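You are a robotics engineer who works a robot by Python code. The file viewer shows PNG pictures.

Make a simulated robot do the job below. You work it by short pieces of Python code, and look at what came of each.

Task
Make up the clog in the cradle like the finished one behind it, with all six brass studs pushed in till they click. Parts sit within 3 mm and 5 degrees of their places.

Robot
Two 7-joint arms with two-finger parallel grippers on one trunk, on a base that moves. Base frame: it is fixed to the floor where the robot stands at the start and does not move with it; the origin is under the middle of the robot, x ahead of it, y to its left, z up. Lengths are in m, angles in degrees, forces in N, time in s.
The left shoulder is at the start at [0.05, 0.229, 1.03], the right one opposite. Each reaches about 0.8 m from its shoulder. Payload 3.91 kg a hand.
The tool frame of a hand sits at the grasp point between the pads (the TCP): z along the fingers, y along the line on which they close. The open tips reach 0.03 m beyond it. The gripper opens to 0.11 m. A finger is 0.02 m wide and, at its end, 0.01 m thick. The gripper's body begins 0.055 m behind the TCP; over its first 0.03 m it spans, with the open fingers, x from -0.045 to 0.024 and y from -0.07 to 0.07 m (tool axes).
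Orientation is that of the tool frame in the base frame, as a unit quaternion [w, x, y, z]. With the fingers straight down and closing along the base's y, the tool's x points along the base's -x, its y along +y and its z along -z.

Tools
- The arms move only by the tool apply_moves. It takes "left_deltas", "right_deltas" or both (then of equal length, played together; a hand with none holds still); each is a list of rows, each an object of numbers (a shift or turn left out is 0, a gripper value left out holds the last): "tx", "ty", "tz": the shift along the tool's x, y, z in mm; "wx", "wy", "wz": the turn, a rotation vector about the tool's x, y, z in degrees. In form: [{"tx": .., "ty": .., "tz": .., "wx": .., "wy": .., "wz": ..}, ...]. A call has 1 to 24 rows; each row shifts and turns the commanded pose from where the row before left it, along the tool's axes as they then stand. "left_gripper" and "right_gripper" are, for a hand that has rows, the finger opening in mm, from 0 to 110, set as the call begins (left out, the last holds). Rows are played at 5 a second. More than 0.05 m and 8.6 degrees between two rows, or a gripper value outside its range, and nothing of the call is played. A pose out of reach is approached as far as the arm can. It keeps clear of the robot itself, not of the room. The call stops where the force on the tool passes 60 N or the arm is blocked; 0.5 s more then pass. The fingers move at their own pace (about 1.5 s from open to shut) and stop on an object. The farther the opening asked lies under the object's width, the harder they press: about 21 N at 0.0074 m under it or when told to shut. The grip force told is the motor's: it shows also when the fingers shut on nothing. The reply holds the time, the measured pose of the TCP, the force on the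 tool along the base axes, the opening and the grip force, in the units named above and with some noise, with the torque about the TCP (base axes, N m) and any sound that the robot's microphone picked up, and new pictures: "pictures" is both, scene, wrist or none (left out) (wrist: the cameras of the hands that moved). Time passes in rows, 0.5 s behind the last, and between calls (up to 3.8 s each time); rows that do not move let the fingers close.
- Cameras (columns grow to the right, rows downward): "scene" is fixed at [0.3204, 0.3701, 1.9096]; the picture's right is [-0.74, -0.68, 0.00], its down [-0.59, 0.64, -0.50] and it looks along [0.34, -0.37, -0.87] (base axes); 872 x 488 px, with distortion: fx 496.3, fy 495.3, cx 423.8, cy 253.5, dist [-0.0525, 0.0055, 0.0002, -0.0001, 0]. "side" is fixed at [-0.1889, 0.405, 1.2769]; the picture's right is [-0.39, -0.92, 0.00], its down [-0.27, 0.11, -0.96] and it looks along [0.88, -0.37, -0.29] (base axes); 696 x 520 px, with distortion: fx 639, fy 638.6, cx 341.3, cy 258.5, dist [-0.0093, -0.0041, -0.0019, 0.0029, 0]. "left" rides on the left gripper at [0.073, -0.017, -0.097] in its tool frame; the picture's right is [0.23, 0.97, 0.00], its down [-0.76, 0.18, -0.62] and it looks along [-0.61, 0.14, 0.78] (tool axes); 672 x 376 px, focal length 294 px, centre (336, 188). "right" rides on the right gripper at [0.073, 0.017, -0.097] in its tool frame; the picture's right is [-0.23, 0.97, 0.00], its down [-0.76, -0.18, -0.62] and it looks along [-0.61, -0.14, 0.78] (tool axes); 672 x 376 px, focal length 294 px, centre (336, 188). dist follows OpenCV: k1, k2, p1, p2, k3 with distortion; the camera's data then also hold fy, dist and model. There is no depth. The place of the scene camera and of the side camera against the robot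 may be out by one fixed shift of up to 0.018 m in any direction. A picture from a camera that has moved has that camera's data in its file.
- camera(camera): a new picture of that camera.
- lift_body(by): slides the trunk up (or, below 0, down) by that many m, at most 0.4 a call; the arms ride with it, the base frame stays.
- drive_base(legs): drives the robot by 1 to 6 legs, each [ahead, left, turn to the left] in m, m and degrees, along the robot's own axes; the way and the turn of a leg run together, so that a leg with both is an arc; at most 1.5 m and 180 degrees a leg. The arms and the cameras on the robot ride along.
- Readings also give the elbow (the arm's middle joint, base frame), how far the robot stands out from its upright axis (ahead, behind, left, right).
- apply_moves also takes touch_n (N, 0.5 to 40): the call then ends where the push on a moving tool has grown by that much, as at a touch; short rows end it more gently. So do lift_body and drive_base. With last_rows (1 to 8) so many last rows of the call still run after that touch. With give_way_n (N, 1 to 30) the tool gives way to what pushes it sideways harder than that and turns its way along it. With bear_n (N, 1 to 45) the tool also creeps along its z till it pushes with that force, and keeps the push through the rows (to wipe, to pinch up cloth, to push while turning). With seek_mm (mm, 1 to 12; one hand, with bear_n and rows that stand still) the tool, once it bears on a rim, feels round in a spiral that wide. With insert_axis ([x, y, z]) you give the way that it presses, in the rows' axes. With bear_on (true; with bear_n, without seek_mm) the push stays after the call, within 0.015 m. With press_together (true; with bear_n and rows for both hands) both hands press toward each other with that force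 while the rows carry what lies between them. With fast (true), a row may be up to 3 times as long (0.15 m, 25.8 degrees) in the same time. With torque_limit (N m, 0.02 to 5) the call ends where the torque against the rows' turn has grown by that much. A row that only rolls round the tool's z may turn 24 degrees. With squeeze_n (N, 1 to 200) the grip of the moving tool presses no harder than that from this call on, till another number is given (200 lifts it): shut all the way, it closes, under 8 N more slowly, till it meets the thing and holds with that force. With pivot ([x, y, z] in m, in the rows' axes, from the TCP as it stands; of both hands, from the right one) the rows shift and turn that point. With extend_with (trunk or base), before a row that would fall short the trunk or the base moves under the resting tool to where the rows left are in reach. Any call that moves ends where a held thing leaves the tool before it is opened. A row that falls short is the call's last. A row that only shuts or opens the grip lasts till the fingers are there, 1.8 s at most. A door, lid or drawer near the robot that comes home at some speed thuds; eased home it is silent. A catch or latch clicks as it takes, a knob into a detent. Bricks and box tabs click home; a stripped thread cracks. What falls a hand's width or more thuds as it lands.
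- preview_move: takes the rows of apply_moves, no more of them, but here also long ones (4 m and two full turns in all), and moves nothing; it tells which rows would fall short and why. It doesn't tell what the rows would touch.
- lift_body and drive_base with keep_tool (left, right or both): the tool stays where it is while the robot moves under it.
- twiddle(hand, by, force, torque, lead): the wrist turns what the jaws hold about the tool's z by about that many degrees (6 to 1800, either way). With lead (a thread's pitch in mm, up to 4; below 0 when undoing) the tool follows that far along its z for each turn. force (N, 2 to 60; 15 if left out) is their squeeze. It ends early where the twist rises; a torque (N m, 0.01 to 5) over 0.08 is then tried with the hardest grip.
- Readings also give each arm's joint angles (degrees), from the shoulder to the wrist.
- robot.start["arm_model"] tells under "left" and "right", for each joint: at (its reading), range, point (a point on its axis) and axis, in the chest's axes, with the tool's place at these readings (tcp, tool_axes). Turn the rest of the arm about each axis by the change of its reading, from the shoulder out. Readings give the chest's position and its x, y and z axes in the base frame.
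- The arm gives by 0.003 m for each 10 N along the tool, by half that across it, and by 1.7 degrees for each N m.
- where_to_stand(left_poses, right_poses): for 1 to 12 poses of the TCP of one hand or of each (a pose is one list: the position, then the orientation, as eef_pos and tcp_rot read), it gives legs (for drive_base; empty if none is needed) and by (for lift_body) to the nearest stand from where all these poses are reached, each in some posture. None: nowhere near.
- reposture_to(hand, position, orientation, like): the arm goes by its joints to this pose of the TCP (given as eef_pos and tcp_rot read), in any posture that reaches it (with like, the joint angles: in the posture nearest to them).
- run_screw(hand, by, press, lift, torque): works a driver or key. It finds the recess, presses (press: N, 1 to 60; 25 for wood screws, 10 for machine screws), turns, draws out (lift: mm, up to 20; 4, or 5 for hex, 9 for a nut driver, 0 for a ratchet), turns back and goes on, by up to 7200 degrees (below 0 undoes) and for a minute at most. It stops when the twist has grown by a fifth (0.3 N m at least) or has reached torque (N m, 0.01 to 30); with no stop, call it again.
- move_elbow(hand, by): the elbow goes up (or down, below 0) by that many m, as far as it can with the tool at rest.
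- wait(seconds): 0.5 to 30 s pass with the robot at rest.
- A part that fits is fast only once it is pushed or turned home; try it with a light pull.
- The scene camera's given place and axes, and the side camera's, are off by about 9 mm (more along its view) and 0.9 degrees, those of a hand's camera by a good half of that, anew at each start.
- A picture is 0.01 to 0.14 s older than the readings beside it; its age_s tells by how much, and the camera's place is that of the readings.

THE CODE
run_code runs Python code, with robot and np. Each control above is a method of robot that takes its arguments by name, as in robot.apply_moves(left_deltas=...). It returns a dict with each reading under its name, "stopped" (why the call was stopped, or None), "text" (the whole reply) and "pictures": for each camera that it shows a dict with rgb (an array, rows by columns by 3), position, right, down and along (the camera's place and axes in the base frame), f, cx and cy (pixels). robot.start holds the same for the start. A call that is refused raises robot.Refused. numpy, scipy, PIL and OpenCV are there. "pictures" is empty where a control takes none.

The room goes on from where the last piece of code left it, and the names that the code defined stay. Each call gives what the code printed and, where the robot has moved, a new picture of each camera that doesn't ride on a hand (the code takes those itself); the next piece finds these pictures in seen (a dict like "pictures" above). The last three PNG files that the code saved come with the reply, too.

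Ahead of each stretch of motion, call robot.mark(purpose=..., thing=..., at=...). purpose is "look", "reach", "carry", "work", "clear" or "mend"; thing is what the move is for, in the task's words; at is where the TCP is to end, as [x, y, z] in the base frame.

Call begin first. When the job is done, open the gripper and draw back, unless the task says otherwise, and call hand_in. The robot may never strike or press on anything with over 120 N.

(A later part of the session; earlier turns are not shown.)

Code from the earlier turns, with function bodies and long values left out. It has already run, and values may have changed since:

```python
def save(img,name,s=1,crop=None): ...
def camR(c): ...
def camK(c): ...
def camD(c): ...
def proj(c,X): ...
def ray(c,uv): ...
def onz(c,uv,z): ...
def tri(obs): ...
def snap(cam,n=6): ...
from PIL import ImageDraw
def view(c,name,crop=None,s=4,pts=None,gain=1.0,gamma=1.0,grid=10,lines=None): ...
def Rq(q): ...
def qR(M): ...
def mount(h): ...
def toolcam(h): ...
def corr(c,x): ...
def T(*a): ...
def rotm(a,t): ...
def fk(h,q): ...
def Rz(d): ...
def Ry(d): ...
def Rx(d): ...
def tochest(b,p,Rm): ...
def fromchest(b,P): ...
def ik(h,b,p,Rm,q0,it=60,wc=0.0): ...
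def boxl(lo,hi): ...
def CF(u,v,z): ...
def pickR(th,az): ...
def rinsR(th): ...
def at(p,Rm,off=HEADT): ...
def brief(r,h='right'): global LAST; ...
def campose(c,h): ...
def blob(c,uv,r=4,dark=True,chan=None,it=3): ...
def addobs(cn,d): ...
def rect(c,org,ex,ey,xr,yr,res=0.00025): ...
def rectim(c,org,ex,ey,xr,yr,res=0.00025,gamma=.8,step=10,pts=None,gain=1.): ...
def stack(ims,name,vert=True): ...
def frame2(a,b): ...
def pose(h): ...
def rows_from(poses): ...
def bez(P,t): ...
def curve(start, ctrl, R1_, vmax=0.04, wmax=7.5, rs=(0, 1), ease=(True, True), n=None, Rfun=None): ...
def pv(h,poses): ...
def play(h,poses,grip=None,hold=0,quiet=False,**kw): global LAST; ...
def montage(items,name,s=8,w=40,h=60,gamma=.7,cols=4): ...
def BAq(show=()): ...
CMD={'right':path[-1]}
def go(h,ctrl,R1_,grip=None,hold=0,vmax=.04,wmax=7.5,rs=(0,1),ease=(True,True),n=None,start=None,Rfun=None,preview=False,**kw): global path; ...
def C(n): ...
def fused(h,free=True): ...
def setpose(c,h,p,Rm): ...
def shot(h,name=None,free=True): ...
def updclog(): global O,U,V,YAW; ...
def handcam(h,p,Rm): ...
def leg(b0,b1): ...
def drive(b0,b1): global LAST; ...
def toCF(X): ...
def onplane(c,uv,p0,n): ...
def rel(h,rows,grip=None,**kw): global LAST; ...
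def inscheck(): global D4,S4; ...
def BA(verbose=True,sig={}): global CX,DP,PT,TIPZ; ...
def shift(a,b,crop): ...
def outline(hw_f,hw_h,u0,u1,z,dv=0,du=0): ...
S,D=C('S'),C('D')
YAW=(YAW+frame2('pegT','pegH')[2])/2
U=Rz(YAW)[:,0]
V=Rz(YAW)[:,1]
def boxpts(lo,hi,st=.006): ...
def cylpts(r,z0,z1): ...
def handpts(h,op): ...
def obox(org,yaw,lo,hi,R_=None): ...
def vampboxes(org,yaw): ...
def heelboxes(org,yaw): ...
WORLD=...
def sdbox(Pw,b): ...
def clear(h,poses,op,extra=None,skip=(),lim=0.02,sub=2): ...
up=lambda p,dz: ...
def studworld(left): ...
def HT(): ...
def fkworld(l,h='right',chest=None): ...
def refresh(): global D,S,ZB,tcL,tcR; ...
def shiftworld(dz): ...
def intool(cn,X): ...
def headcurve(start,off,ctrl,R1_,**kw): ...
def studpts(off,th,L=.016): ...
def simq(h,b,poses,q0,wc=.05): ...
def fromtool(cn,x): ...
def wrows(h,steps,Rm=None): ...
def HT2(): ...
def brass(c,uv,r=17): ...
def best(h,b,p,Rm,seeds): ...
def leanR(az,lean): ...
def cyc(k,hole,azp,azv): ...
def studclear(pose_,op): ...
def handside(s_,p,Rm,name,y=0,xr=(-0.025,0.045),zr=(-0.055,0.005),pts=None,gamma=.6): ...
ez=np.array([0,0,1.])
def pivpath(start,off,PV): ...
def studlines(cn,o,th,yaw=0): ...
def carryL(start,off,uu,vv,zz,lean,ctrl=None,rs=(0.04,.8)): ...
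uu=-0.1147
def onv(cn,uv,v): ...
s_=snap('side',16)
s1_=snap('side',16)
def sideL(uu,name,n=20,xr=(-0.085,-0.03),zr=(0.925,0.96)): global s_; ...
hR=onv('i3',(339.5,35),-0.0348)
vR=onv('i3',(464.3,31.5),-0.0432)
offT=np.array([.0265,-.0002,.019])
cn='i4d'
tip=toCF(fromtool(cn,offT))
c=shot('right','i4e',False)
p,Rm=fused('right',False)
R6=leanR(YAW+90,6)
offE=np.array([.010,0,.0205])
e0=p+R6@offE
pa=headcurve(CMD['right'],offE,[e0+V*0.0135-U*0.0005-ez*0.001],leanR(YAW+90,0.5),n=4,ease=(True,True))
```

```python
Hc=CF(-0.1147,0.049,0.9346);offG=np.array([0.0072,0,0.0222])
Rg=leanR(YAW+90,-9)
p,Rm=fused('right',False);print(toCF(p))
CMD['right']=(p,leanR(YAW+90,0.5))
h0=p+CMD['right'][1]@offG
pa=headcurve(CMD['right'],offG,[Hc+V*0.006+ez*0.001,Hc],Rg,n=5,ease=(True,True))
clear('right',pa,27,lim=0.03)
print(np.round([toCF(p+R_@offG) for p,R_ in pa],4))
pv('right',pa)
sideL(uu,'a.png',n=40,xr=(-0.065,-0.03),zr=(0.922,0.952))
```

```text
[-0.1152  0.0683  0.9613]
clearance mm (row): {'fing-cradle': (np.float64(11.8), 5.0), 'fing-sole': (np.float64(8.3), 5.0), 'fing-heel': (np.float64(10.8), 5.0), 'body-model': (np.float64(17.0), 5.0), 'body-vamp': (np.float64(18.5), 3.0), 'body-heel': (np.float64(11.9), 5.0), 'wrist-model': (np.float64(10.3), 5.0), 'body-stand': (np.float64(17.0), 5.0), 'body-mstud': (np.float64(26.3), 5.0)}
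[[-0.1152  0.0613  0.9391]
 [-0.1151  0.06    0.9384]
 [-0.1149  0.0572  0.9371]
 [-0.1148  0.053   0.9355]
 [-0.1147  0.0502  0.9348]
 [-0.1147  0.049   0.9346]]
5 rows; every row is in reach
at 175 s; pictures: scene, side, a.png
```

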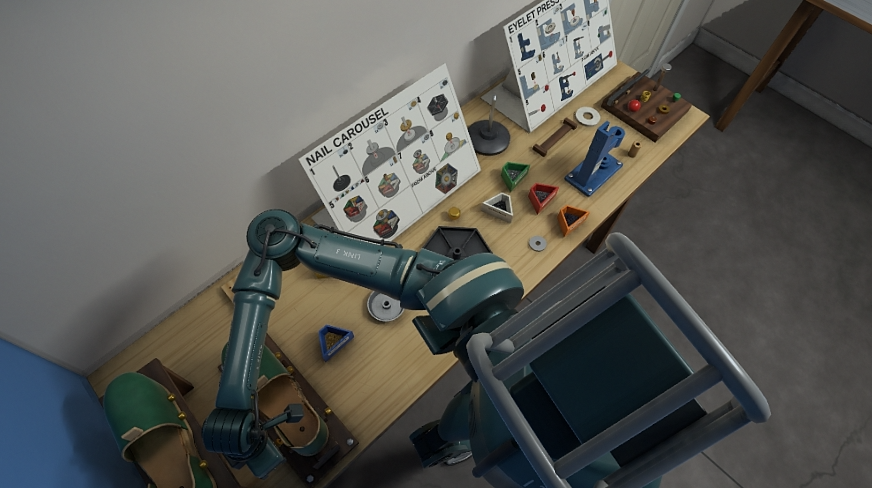

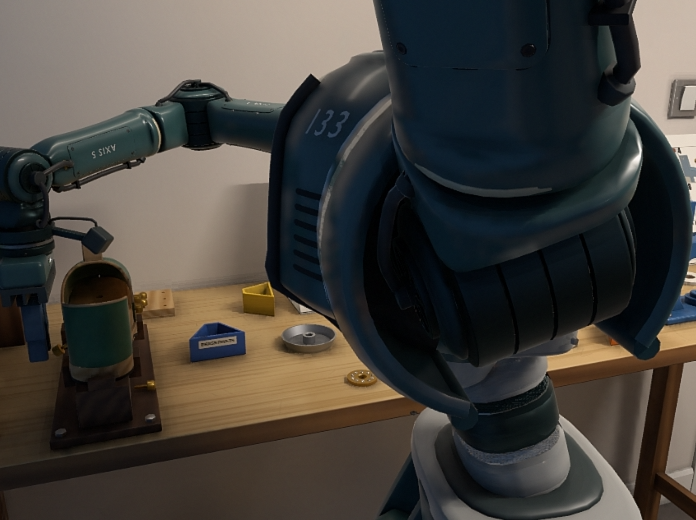

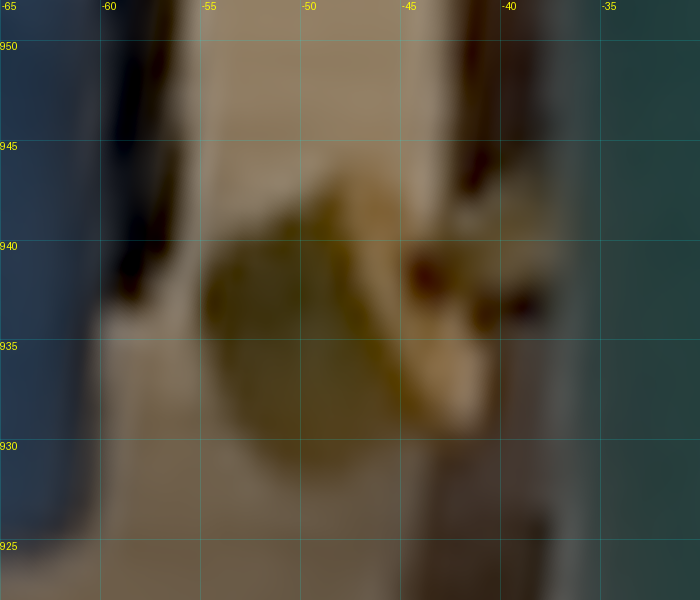

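```python
robot.mark(purpose='mend',thing='fourth brass stud, take its drooping head again',at=[round(float(x),4) for x in pa[-1][0]])
r=play('right',[pa[0],pa[0]]+pa[1:],grip=27,hold=1);CMD['right']=pa[-1]
def fingerlines(p,Rm,op,uu):
    o=op/2000;L=[]
    for y in(o,-o):
        q=[p+Rm@np.array(x) for x in((.01,y,-.005),(.01,y,TIPZ),(-.01,y,TIPZ),(-.01,y,-.005))]
        L.append([toCF(onplane(D,proj(D,x)[0],CF(uu,0,0),U)) for x in q])
    return L
def sideL2(uu,name,op,n=20,xr=(-0.085,-0.03),zr=(0.92,0.96),res=.00005):
    global s_
    s_=snap('side',n)
    im=rectim(dict(D,rgb=s_['rgb']),CF(uu,0,0),-V,[0,0,1],xr,zr,res=res,step=5,gamma=.6);d=ImageDraw.Draw(im)
    p,Rm=fused('right',False)
    for l,col in zip(fingerlines(p,Rm,op,uu),('red','cyan')): d.line([((-q[1]-xr[0])/res,(zr[1]-q[2])/res) for q in l],fill=col)
    im.save(name)
sideL2(uu,'a.png',27)
p,Rm=fused('right',False);print('head in tool',Rm.T@(Hc-p))
```

```text
t 176.9 stopped: None | pos [0.6149 0.4679 0.9568] err mm [0.1 0.2 1.4] rot err [-0.2  -0.12 -0.14]
   F [0.3, -0.1, 0.1] T [0.01, 0.0, -0.05] open 0.0275 grip 0.0 q [94.6, 48.3, -102.9, 101.2, -82.9, 87.3, -140.2] elbow [0.7726, 0.2477, 1.1947]
   {"right joints allow a turn about the tool's z of": [310.0, -30.0], 'chest position': [0.27, 0.1111, 1.1802]}
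head in tool [0.0069 0.0002 0.0232]
at 177 s; pictures: scene, side, a.png
```

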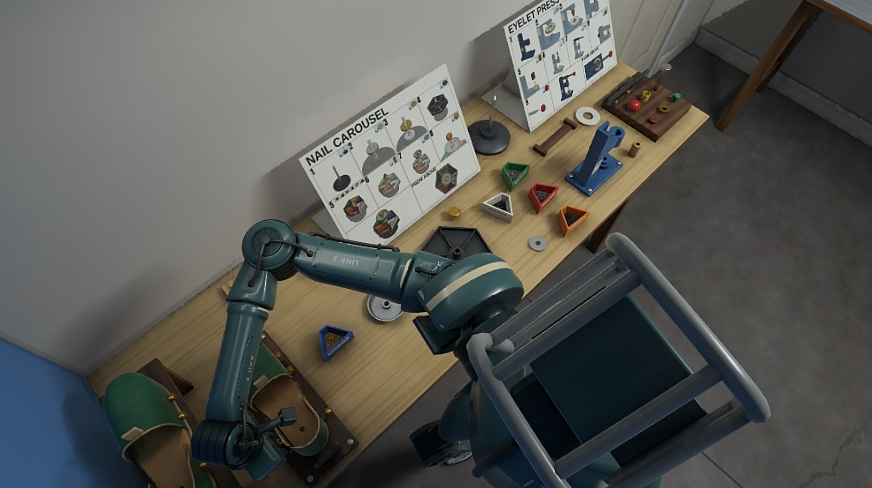

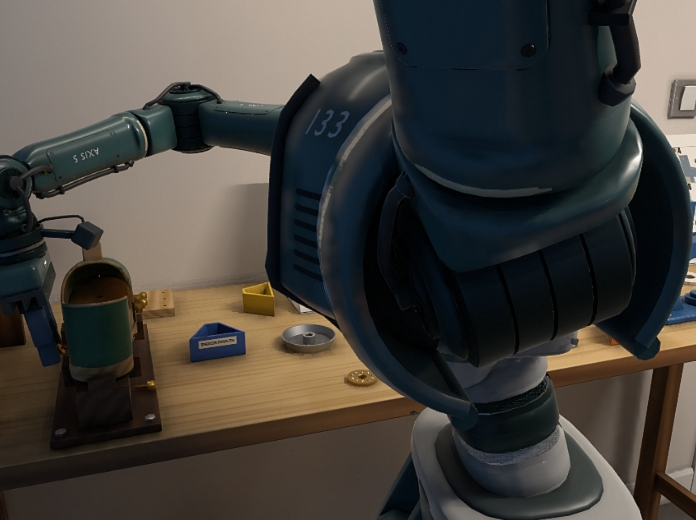

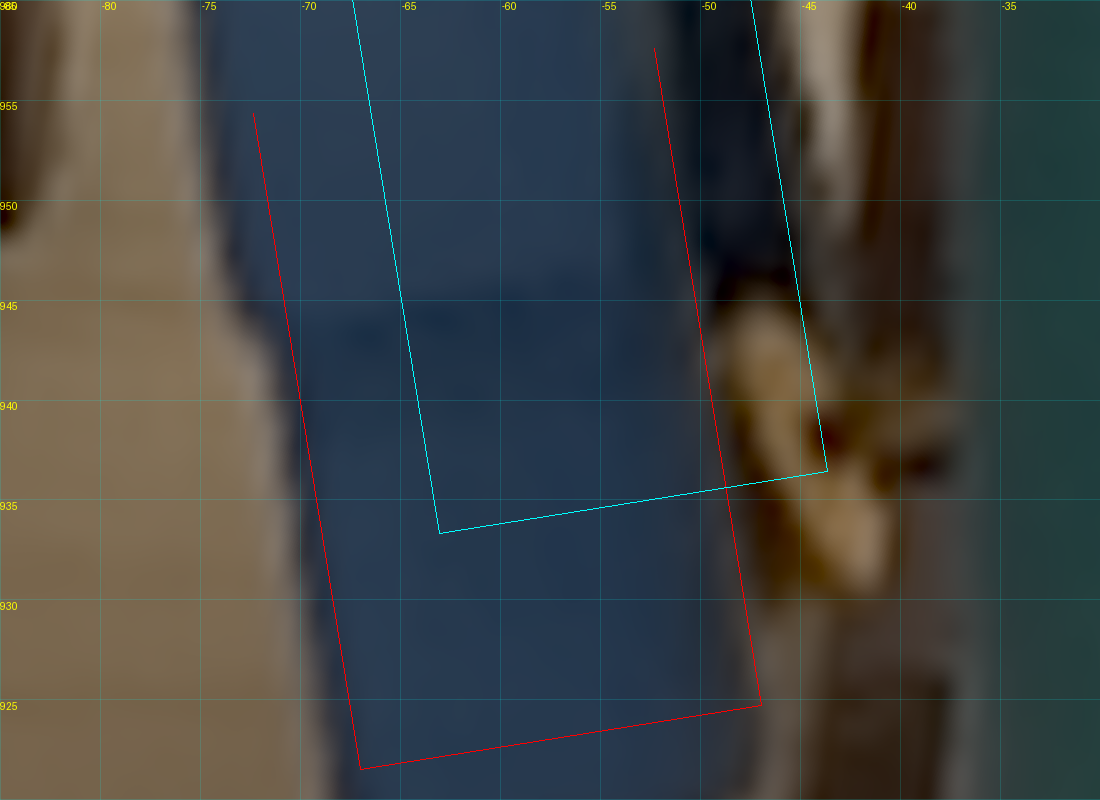

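```python
r=rel('right',[dict(tx=0)],grip=0,squeeze_n=4)
sideL2(uu,'a.png',13.3)
```

```text
t 178.3 stopped: None | pos [0.6149 0.4675 0.9568] CF [-0.1146  0.0594  0.9568]
   F [0.0, -0.2, 0.1] T [0.0, 0.02, -0.03] open 0.0132 grip 3.7 q [94.7, 48.4, -102.8, 101.2, -82.9, 87.3, -140.2]
   {'chest position': [0.27, 0.111, 1.1802]}
at 178 s; pictures: scene, side, a.png
```

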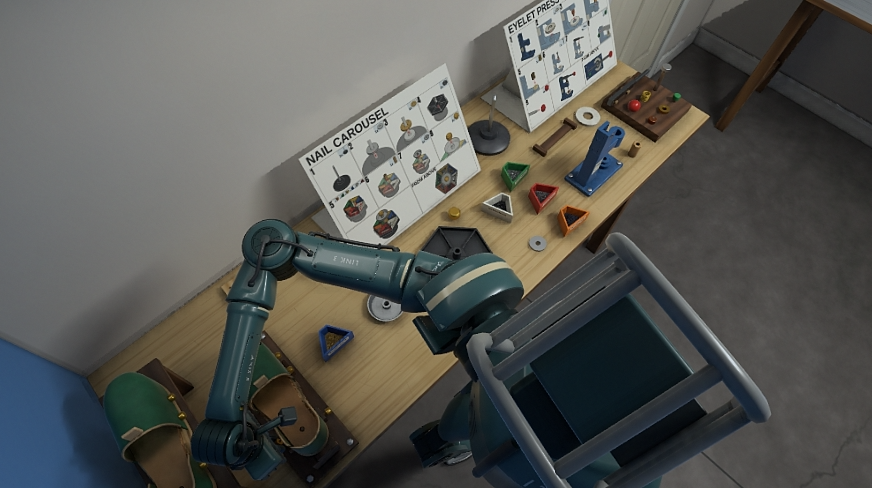

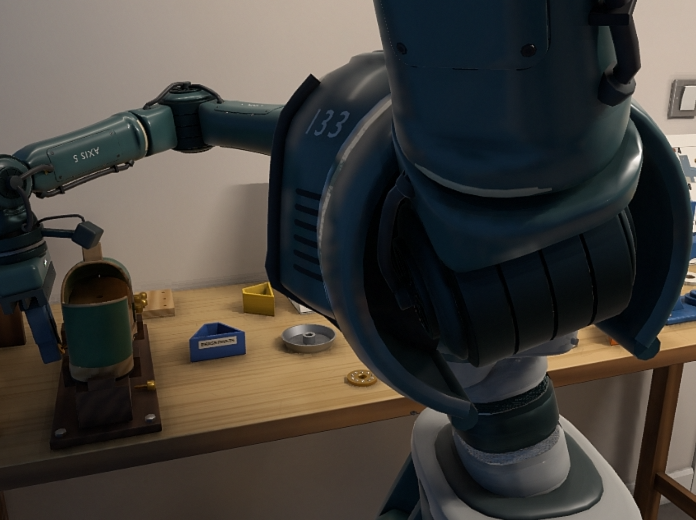

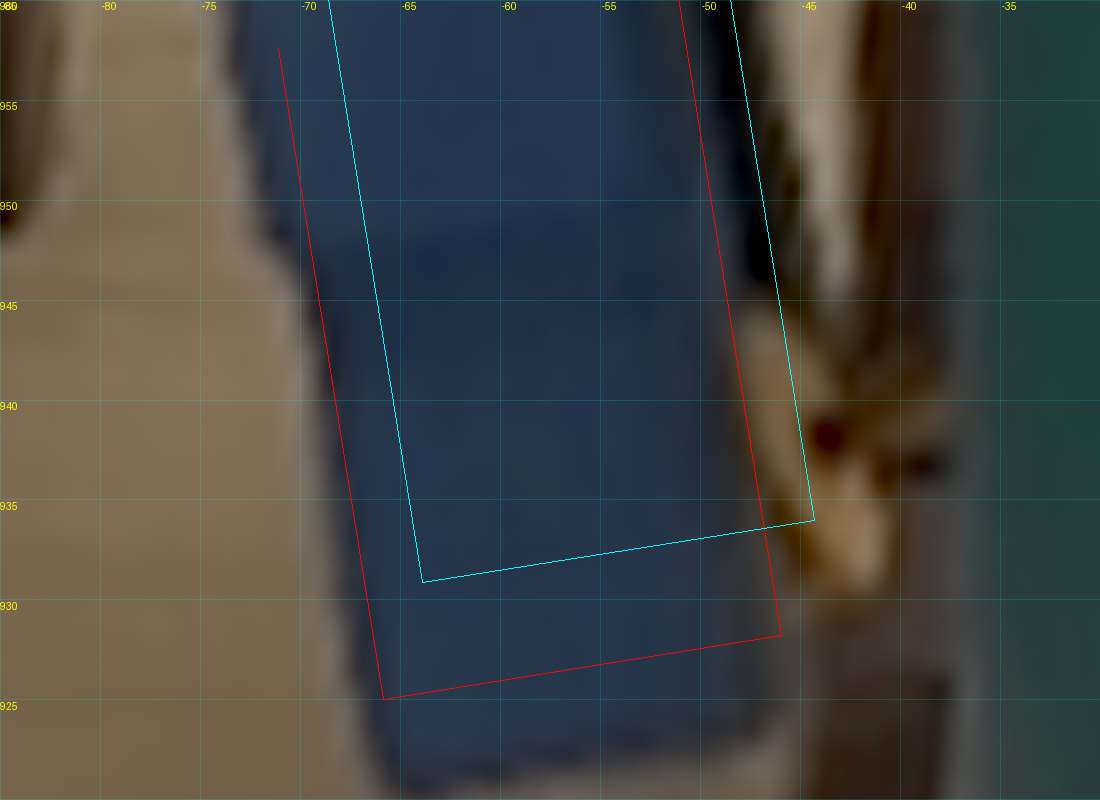

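```python
offG=np.array([0.0069,0,0.0232])
p,Rm=fused('right',False);CMD['right']=(p,Rg);h0=p+Rg@offG
pa=headcurve(CMD['right'],offG,[h0+ez*0.003-V*0.0002,h0+ez*0.0054-V*0.0016],leanR(YAW+90,6),n=7,ease=(True,True))
r=play('right',pa,hold=1,touch_n=3);CMD['right']=pa[-1] if not r['stopped'] else pose('right')
sideL2(uu,'a.png',13.3)
p,Rm=fused('right',False);print('head',toCF(p+Rm@offG))
view(np.hstack([s1_['rgb'][280:400,40:160],s_['rgb'][280:400,40:160]]),'b.png',s=5,grid=0,gamma=.7)
```

```text
t 180.1 stopped: stopped in row 7 (right hand): the force on the tool changed by as much as was asked; the commanded pose now lies on the row's line, as far along as the tool got | pos [0.6166 0.4623 0.9638] err mm [ 2.2  2.4 -0.4] rot err [-3.37  0.33 -0.16]
   F [-0.7, 0.9, 0.4] T [-0.03, 0.03, -0.03] open 0.0132 grip 4.0 q [95.7, 55.0, -102.9, 111.7, -91.8, 79.3, -135.3] elbow [0.7891, 0.2146, 1.1979]
   {"right joints allow a turn about the tool's z of": [300.0, -30.0], 'chest position': [0.271, 0.1106, 1.183], 'stopped in row 7 (right hand)': "the force on the tool changed by as much as was asked; the commanded pose now lies on the row's line, as far along as the tool got"}
head [-0.1139  0.0482  0.9391]
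at 180 s; pictures: scene, side, a.png, b.png
```

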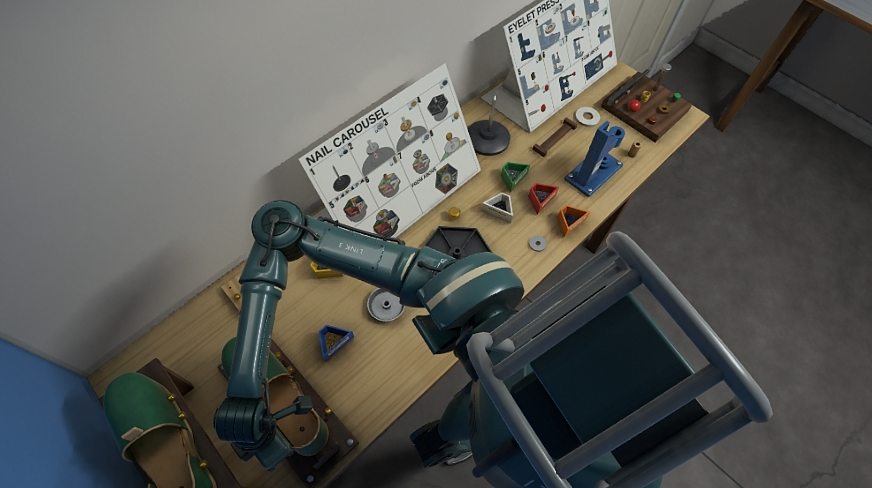

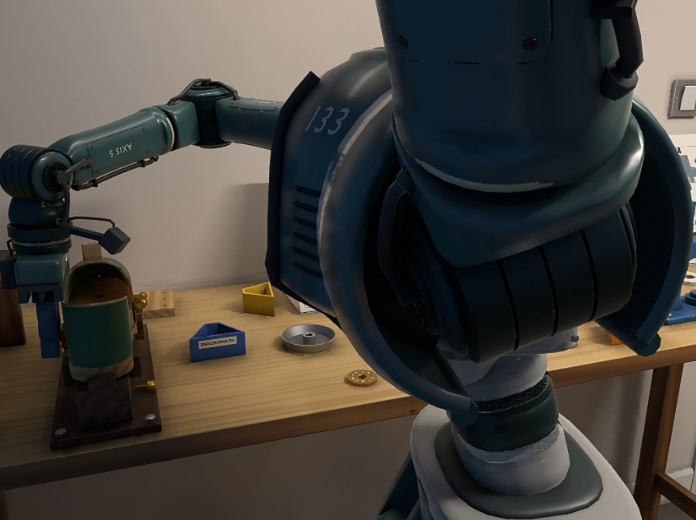

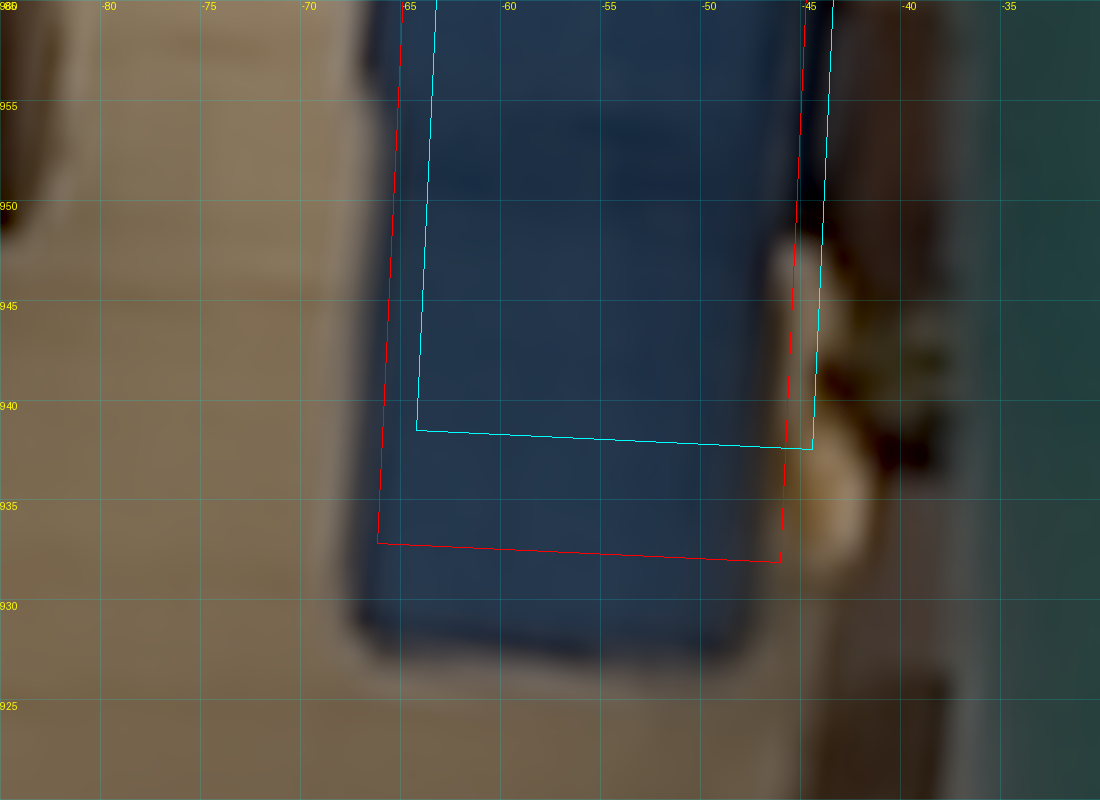

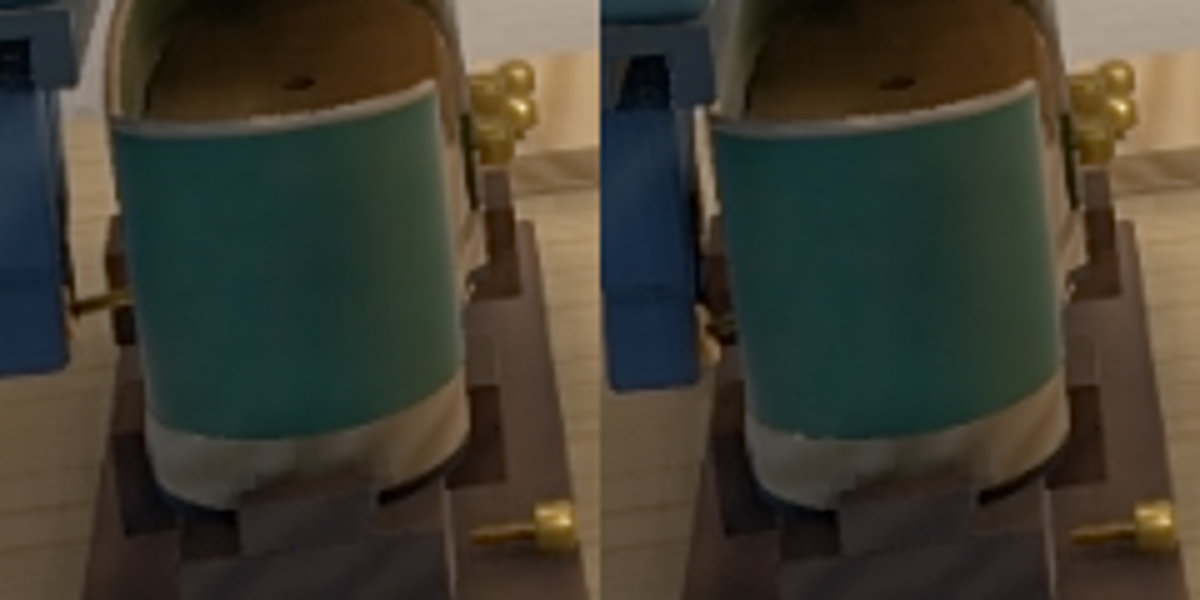

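```python
p,Rm=fused('right',False);CMD['right']=(p,Rm);h0=p+Rm@offG
pa=headcurve(CMD['right'],offG,[h0+ez*0.0036-V*0.0012-U*0.0005,h0+ez*0.004-V*0.004-U*0.0006,h0+ez*0.004-V*0.0072-U*0.0006],leanR(YAW+90,1),n=10,ease=(False,False))
r=play('right',pa,hold=0,touch_n=4);CMD['right']=pa[-1] if not r['stopped'] else pose('right')
sideL2(uu,'a.png',13.3)
p,Rm=fused('right',False);print('head',toCF(p+Rm@offG))
view(np.hstack([s1_['rgb'][280:400,40:160],s_['rgb'][280:400,40:160]]),'b.png',s=5,grid=0,gamma=.7)
```

```text
t 182.4 stopped: None | pos [0.6148 0.457  0.9676] err mm [0.6 1.4 1.2] rot err [ 0.38  0.08 -0.23]
   F [-2.0, 1.7, -1.5] T [0.07, 0.04, 0.0] open 0.0132 grip 3.6 q [96.2, 55.5, -102.5, 112.5, -90.4, 80.8, -135.2] elbow [0.7949, 0.2106, 1.1974]
   {"right joints allow a turn about the tool's z of": [300.0, -30.0], 'chest position': [0.2709, 0.1108, 1.183]}
head [-0.1146  0.0415  0.9437]
at 182 s; pictures: scene, side, a.png, b.png
```

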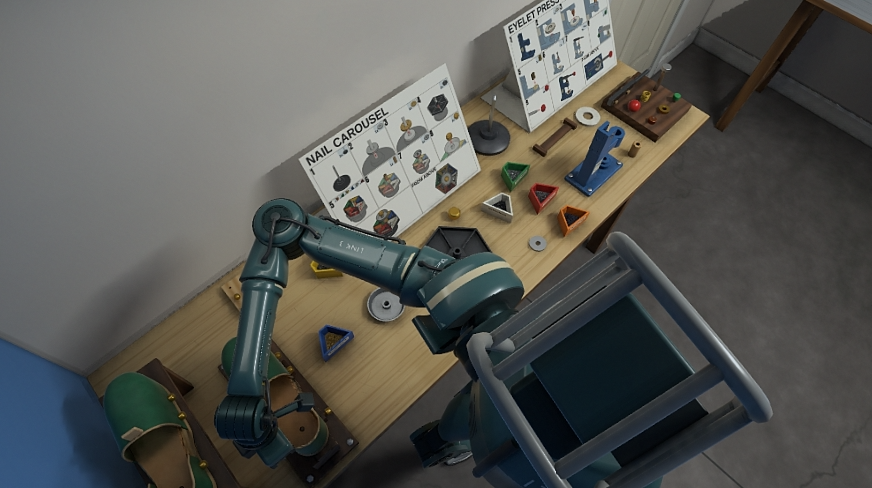

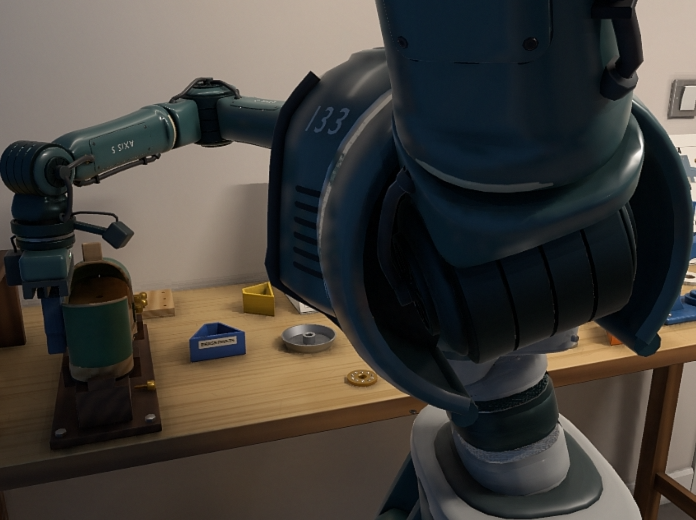

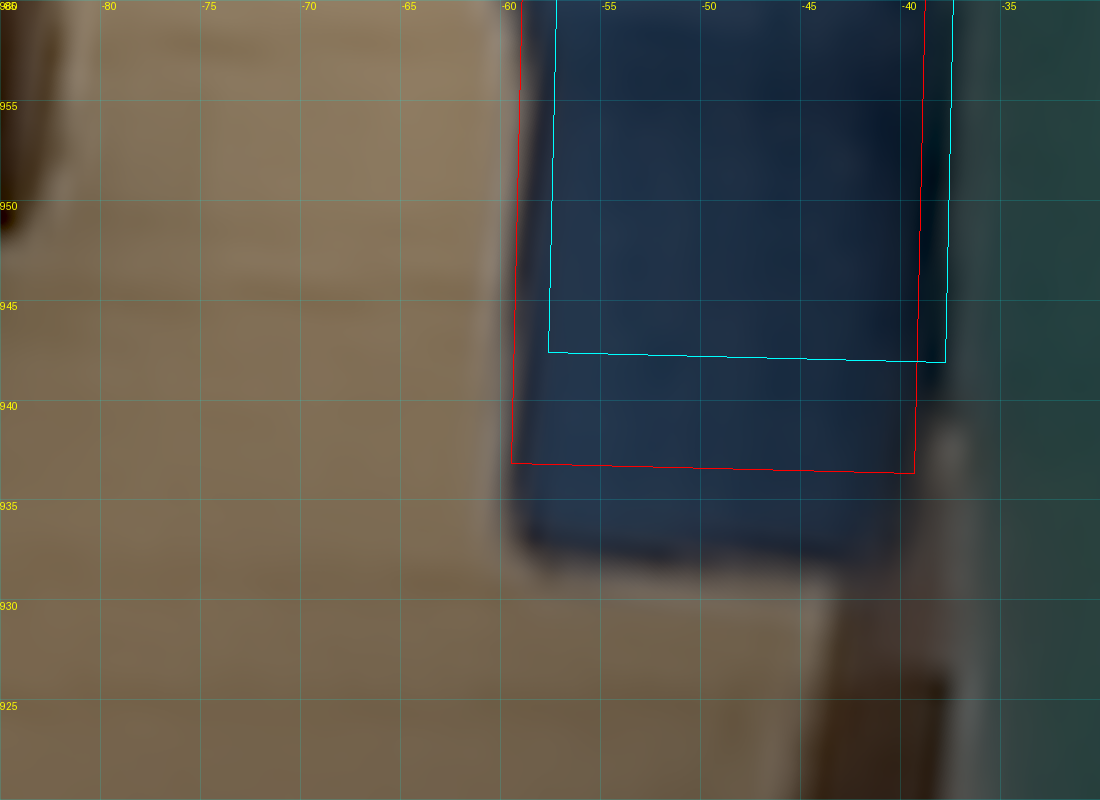

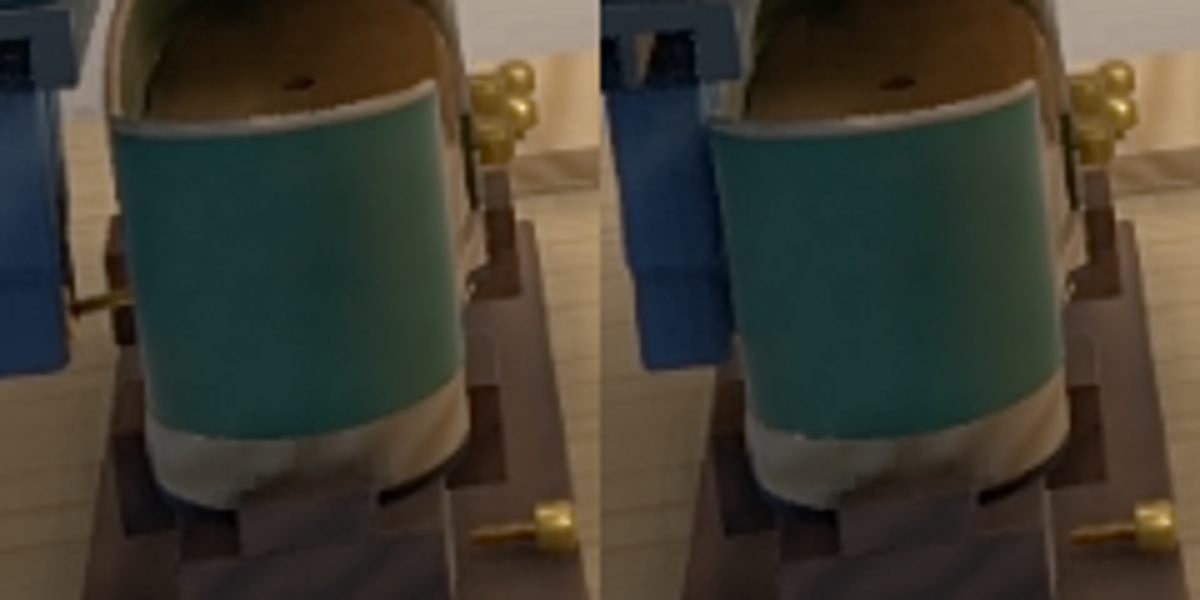

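```python
robot.mark(purpose='work',thing='fourth brass stud, push in till it clicks',at=[round(float(x),4) for x in CMD['right'][0]-V*0.0025])
r=rel('right',wrows('right',[(-0.5,0,-0.4),(-0.2,-0.3,0)]+[(0,-0.8,0)]*10),grip=0,squeeze_n=200,touch_n=9)
sideL2(uu,'a.png',12.5)
```

```text
t 184.9 stopped: stopped in row 10 (right hand): the force on the tool changed by as much as was asked; the commanded pose now lies on the row's line, as far along as the tool got | pos [0.6131 0.4546 0.9665] CF [-0.1155  0.0464  0.9665]
   F [-1.3, 4.6, 1.0] T [-0.06, 0.08, -0.03] open 0.0123 grip 18.1 q [96.1, 55.5, -102.4, 112.9, -90.6, 81.0, -135.1]
   {'chest position': [0.2708, 0.111, 1.183], 'heard': 'snap'}
at 185 s; pictures: scene, side, a.png
```

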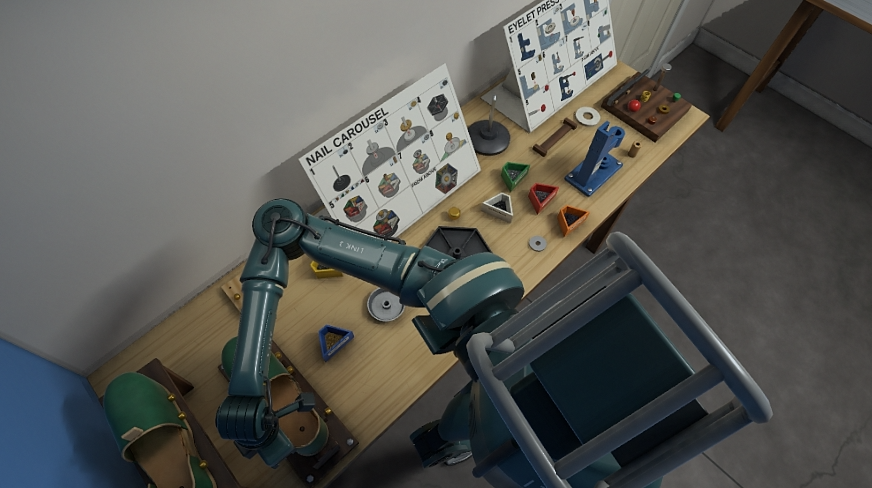

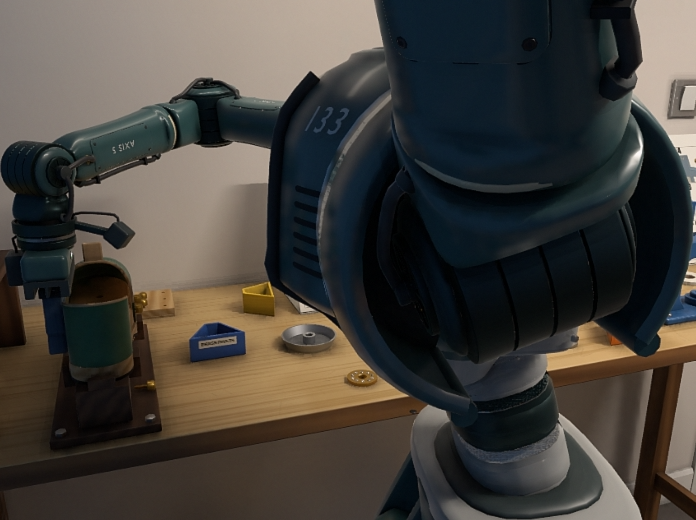

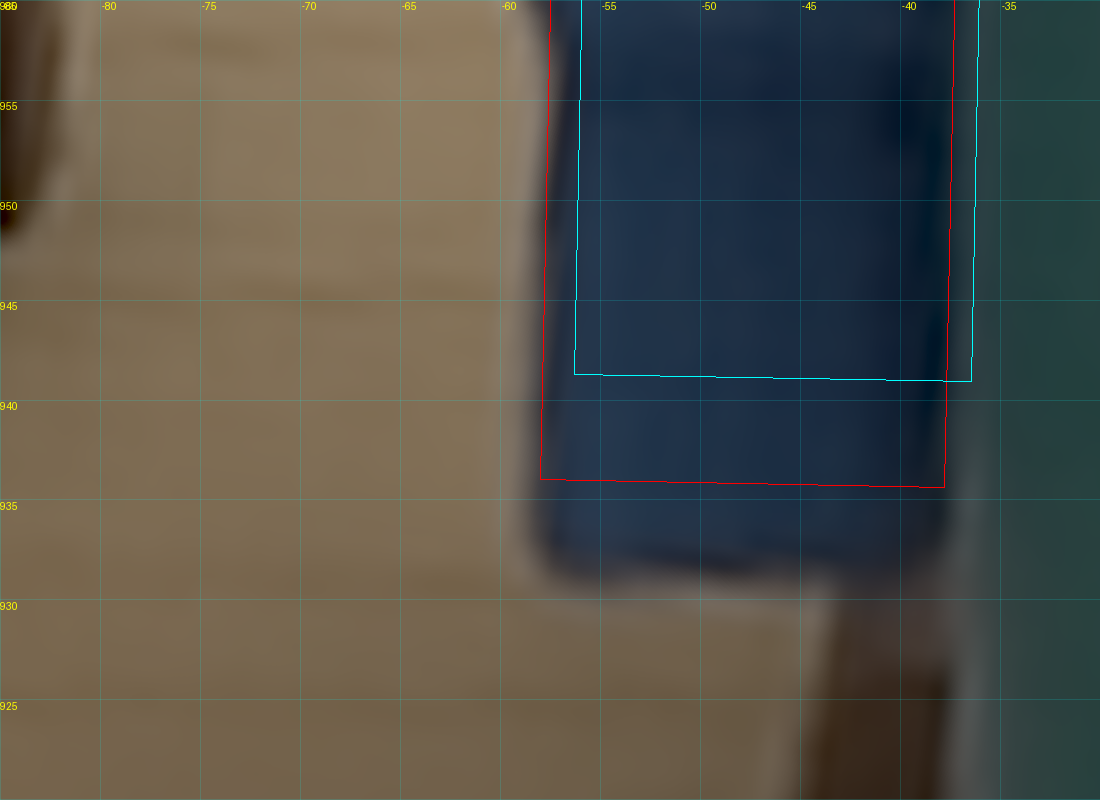

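```python
GL2=np.array([0.0092,-0.0005,0.0235]);Rq_=pickR(40,46)
k='s2l';studworld(['s1l','s2l'])
def exitpath(start,k,uu,hov=.035):
    p0=start[0];tgt=at(up(PT[k],hov),Rq_,GL2)
    first=curve(start,[p0+V*0.009+ez*0.002,p0+V*0.012+ez*0.03],start[1],n=3,ease=(True,False))
    p1=first[-1][0]
    return first+curve(first[-1],[p1+ez*0.13+V*0.012,CF(uu+.10,.07,1.14),tgt+np.array([-.03,.01,.14]),tgt],Rq_,vmax=.04,wmax=7,rs=(0.2,.95),ease=(False,True))[1:]
st=(fused('right',False)[0]-V*0.001,leanR(YAW+90,1))
path=exitpath(st,k,uu);print(len(path)-1);print(np.round([toCF(p+R_@GL2) for p,R_ in path],3))
WORLD['in']=[obox(CF(a_,b_,.9437),YAW,(-.007,-.006,-.007),(.007,.006,.007)) for a_,b_ in((.0197,-.05),(-.0204,-.05))]
clear('right',path[1:],24,sub=3);pv('right',path)
print(studclear((at(PT[k],Rq_,GL2),Rq_),24))
```

```text
17
[[-0.115  0.037  0.943]
 [-0.115  0.041  0.946]
 [-0.115  0.046  0.956]
 [-0.115  0.049  0.973]
 [-0.111  0.052  1.011]
 [-0.095  0.053  1.046]
 [-0.065  0.049  1.068]
 [-0.029  0.041  1.076]
 [ 0.006  0.03   1.075]
 [ 0.042  0.018  1.069]
 [ 0.076  0.005  1.058]
 [ 0.109 -0.009  1.043]
 [ 0.14  -0.022  1.024]
 [ 0.169 -0.035  1.002]
 [ 0.194 -0.047  0.976]
 [ 0.214 -0.056  0.944]
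 [ 0.224 -0.06   0.921]
 [ 0.226 -0.061  0.91 ]]
clearance mm (row): {'fing-sole': (np.float64(7.7), 0.0), 'fing-heel': (np.float64(4.2), 0.0), 'body-vamp': (np.float64(16.2), 0.0), 'body-heel': (np.float64(17.9), 0.0)}
17 rows; every row is in reach
{'s1r': np.float64(29.6), 's1l': np.float64(8.3), 's2l': np.float64(4.5)}
at 185 s; pictures: scene, side
```

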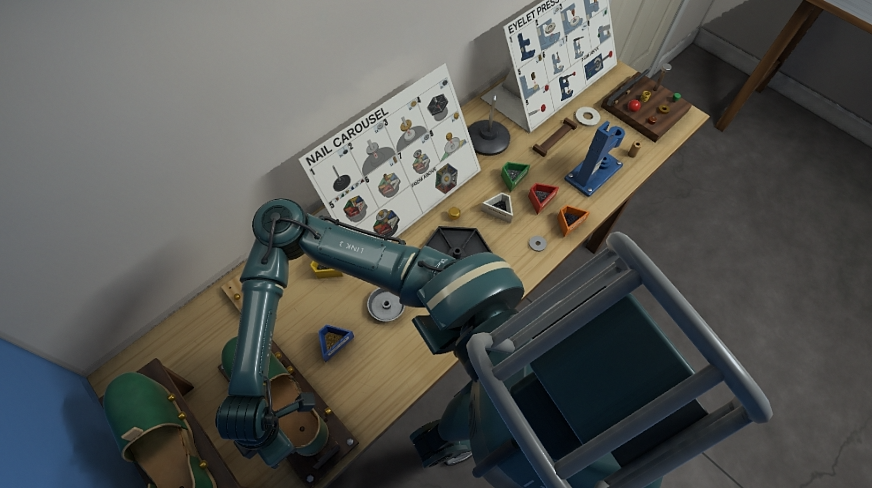

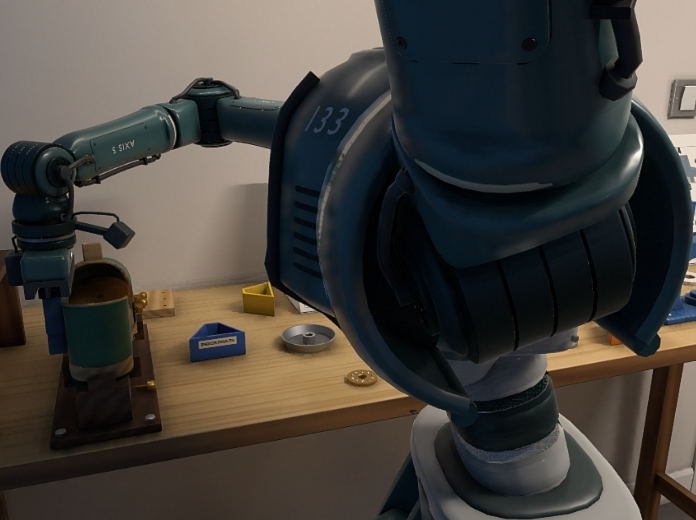

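```python
robot.mark(purpose='clear',thing='fourth brass stud',at=[round(float(x),4) for x in path[3][0]])
r=rel('right',[dict(tx=0)],grip=24)
if 'heard' not in r:
    robot.mark(purpose='reach',thing='fifth brass stud',at=[round(float(x),4) for x in at(PT[k],Rq_,GL2)])
    r=play('right',path);CMD['right']=path[-1]
    c=shot('right','h_s2l',False)
    pts=[proj(C('h_s2l'),PT[j])[0] for j in('s2l','s1l')];print(np.round(pts,1))
    view(c,'a.png',(240,0,420,150),s=6,grid=10,pts=pts)
    s_=snap('side',24);SIDE1=s_
    im=rectim(dict(D,rgb=s_['rgb']),CF(uu,0,0),-V,[0,0,1],(-0.06,0.06),(0.915,0.975),res=0.0001,step=5,gamma=.6);im.save('b.png')
    sc=snap('scene',12);view(sc,'c.png',(200,320,380,488),s=6,grid=10,gamma=.7)
```

```text
t 185.9 stopped: None | pos [0.6127 0.4544 0.9667] CF [-0.1159  0.0462  0.9667]
   F [0.1, 0.8, 0.0] T [-0.02, -0.04, 0.02] open 0.0247 grip 0.1 q [96.0, 55.3, -102.3, 112.6, -90.4, 81.1, -135.2]
   {'chest position': [0.271, 0.1106, 1.183]}
t 189.7 stopped: None | pos [0.9417 0.3174 0.9341] err mm [ 0.7 -1.6 -0.1] rot err [-0.07 -0.13  0.11]
   F [-0.4, -0.7, -0.8] T [0.01, 0.0, -0.03] open 0.0247 grip 0.1 q [100.4, 105.7, -117.5, 108.3, -128.7, 43.1, -131.2] elbow [0.7768, -0.0505, 1.1618]
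   {"right joints allow a turn about the tool's z of": [340.0, -40.0], 'chest position': [0.2694, 0.1115, 1.1846]}
[[314.3  74.2]
 [364.4  31.6]]
at 190 s; pictures: scene, side, a.png, b.png, c.png
```

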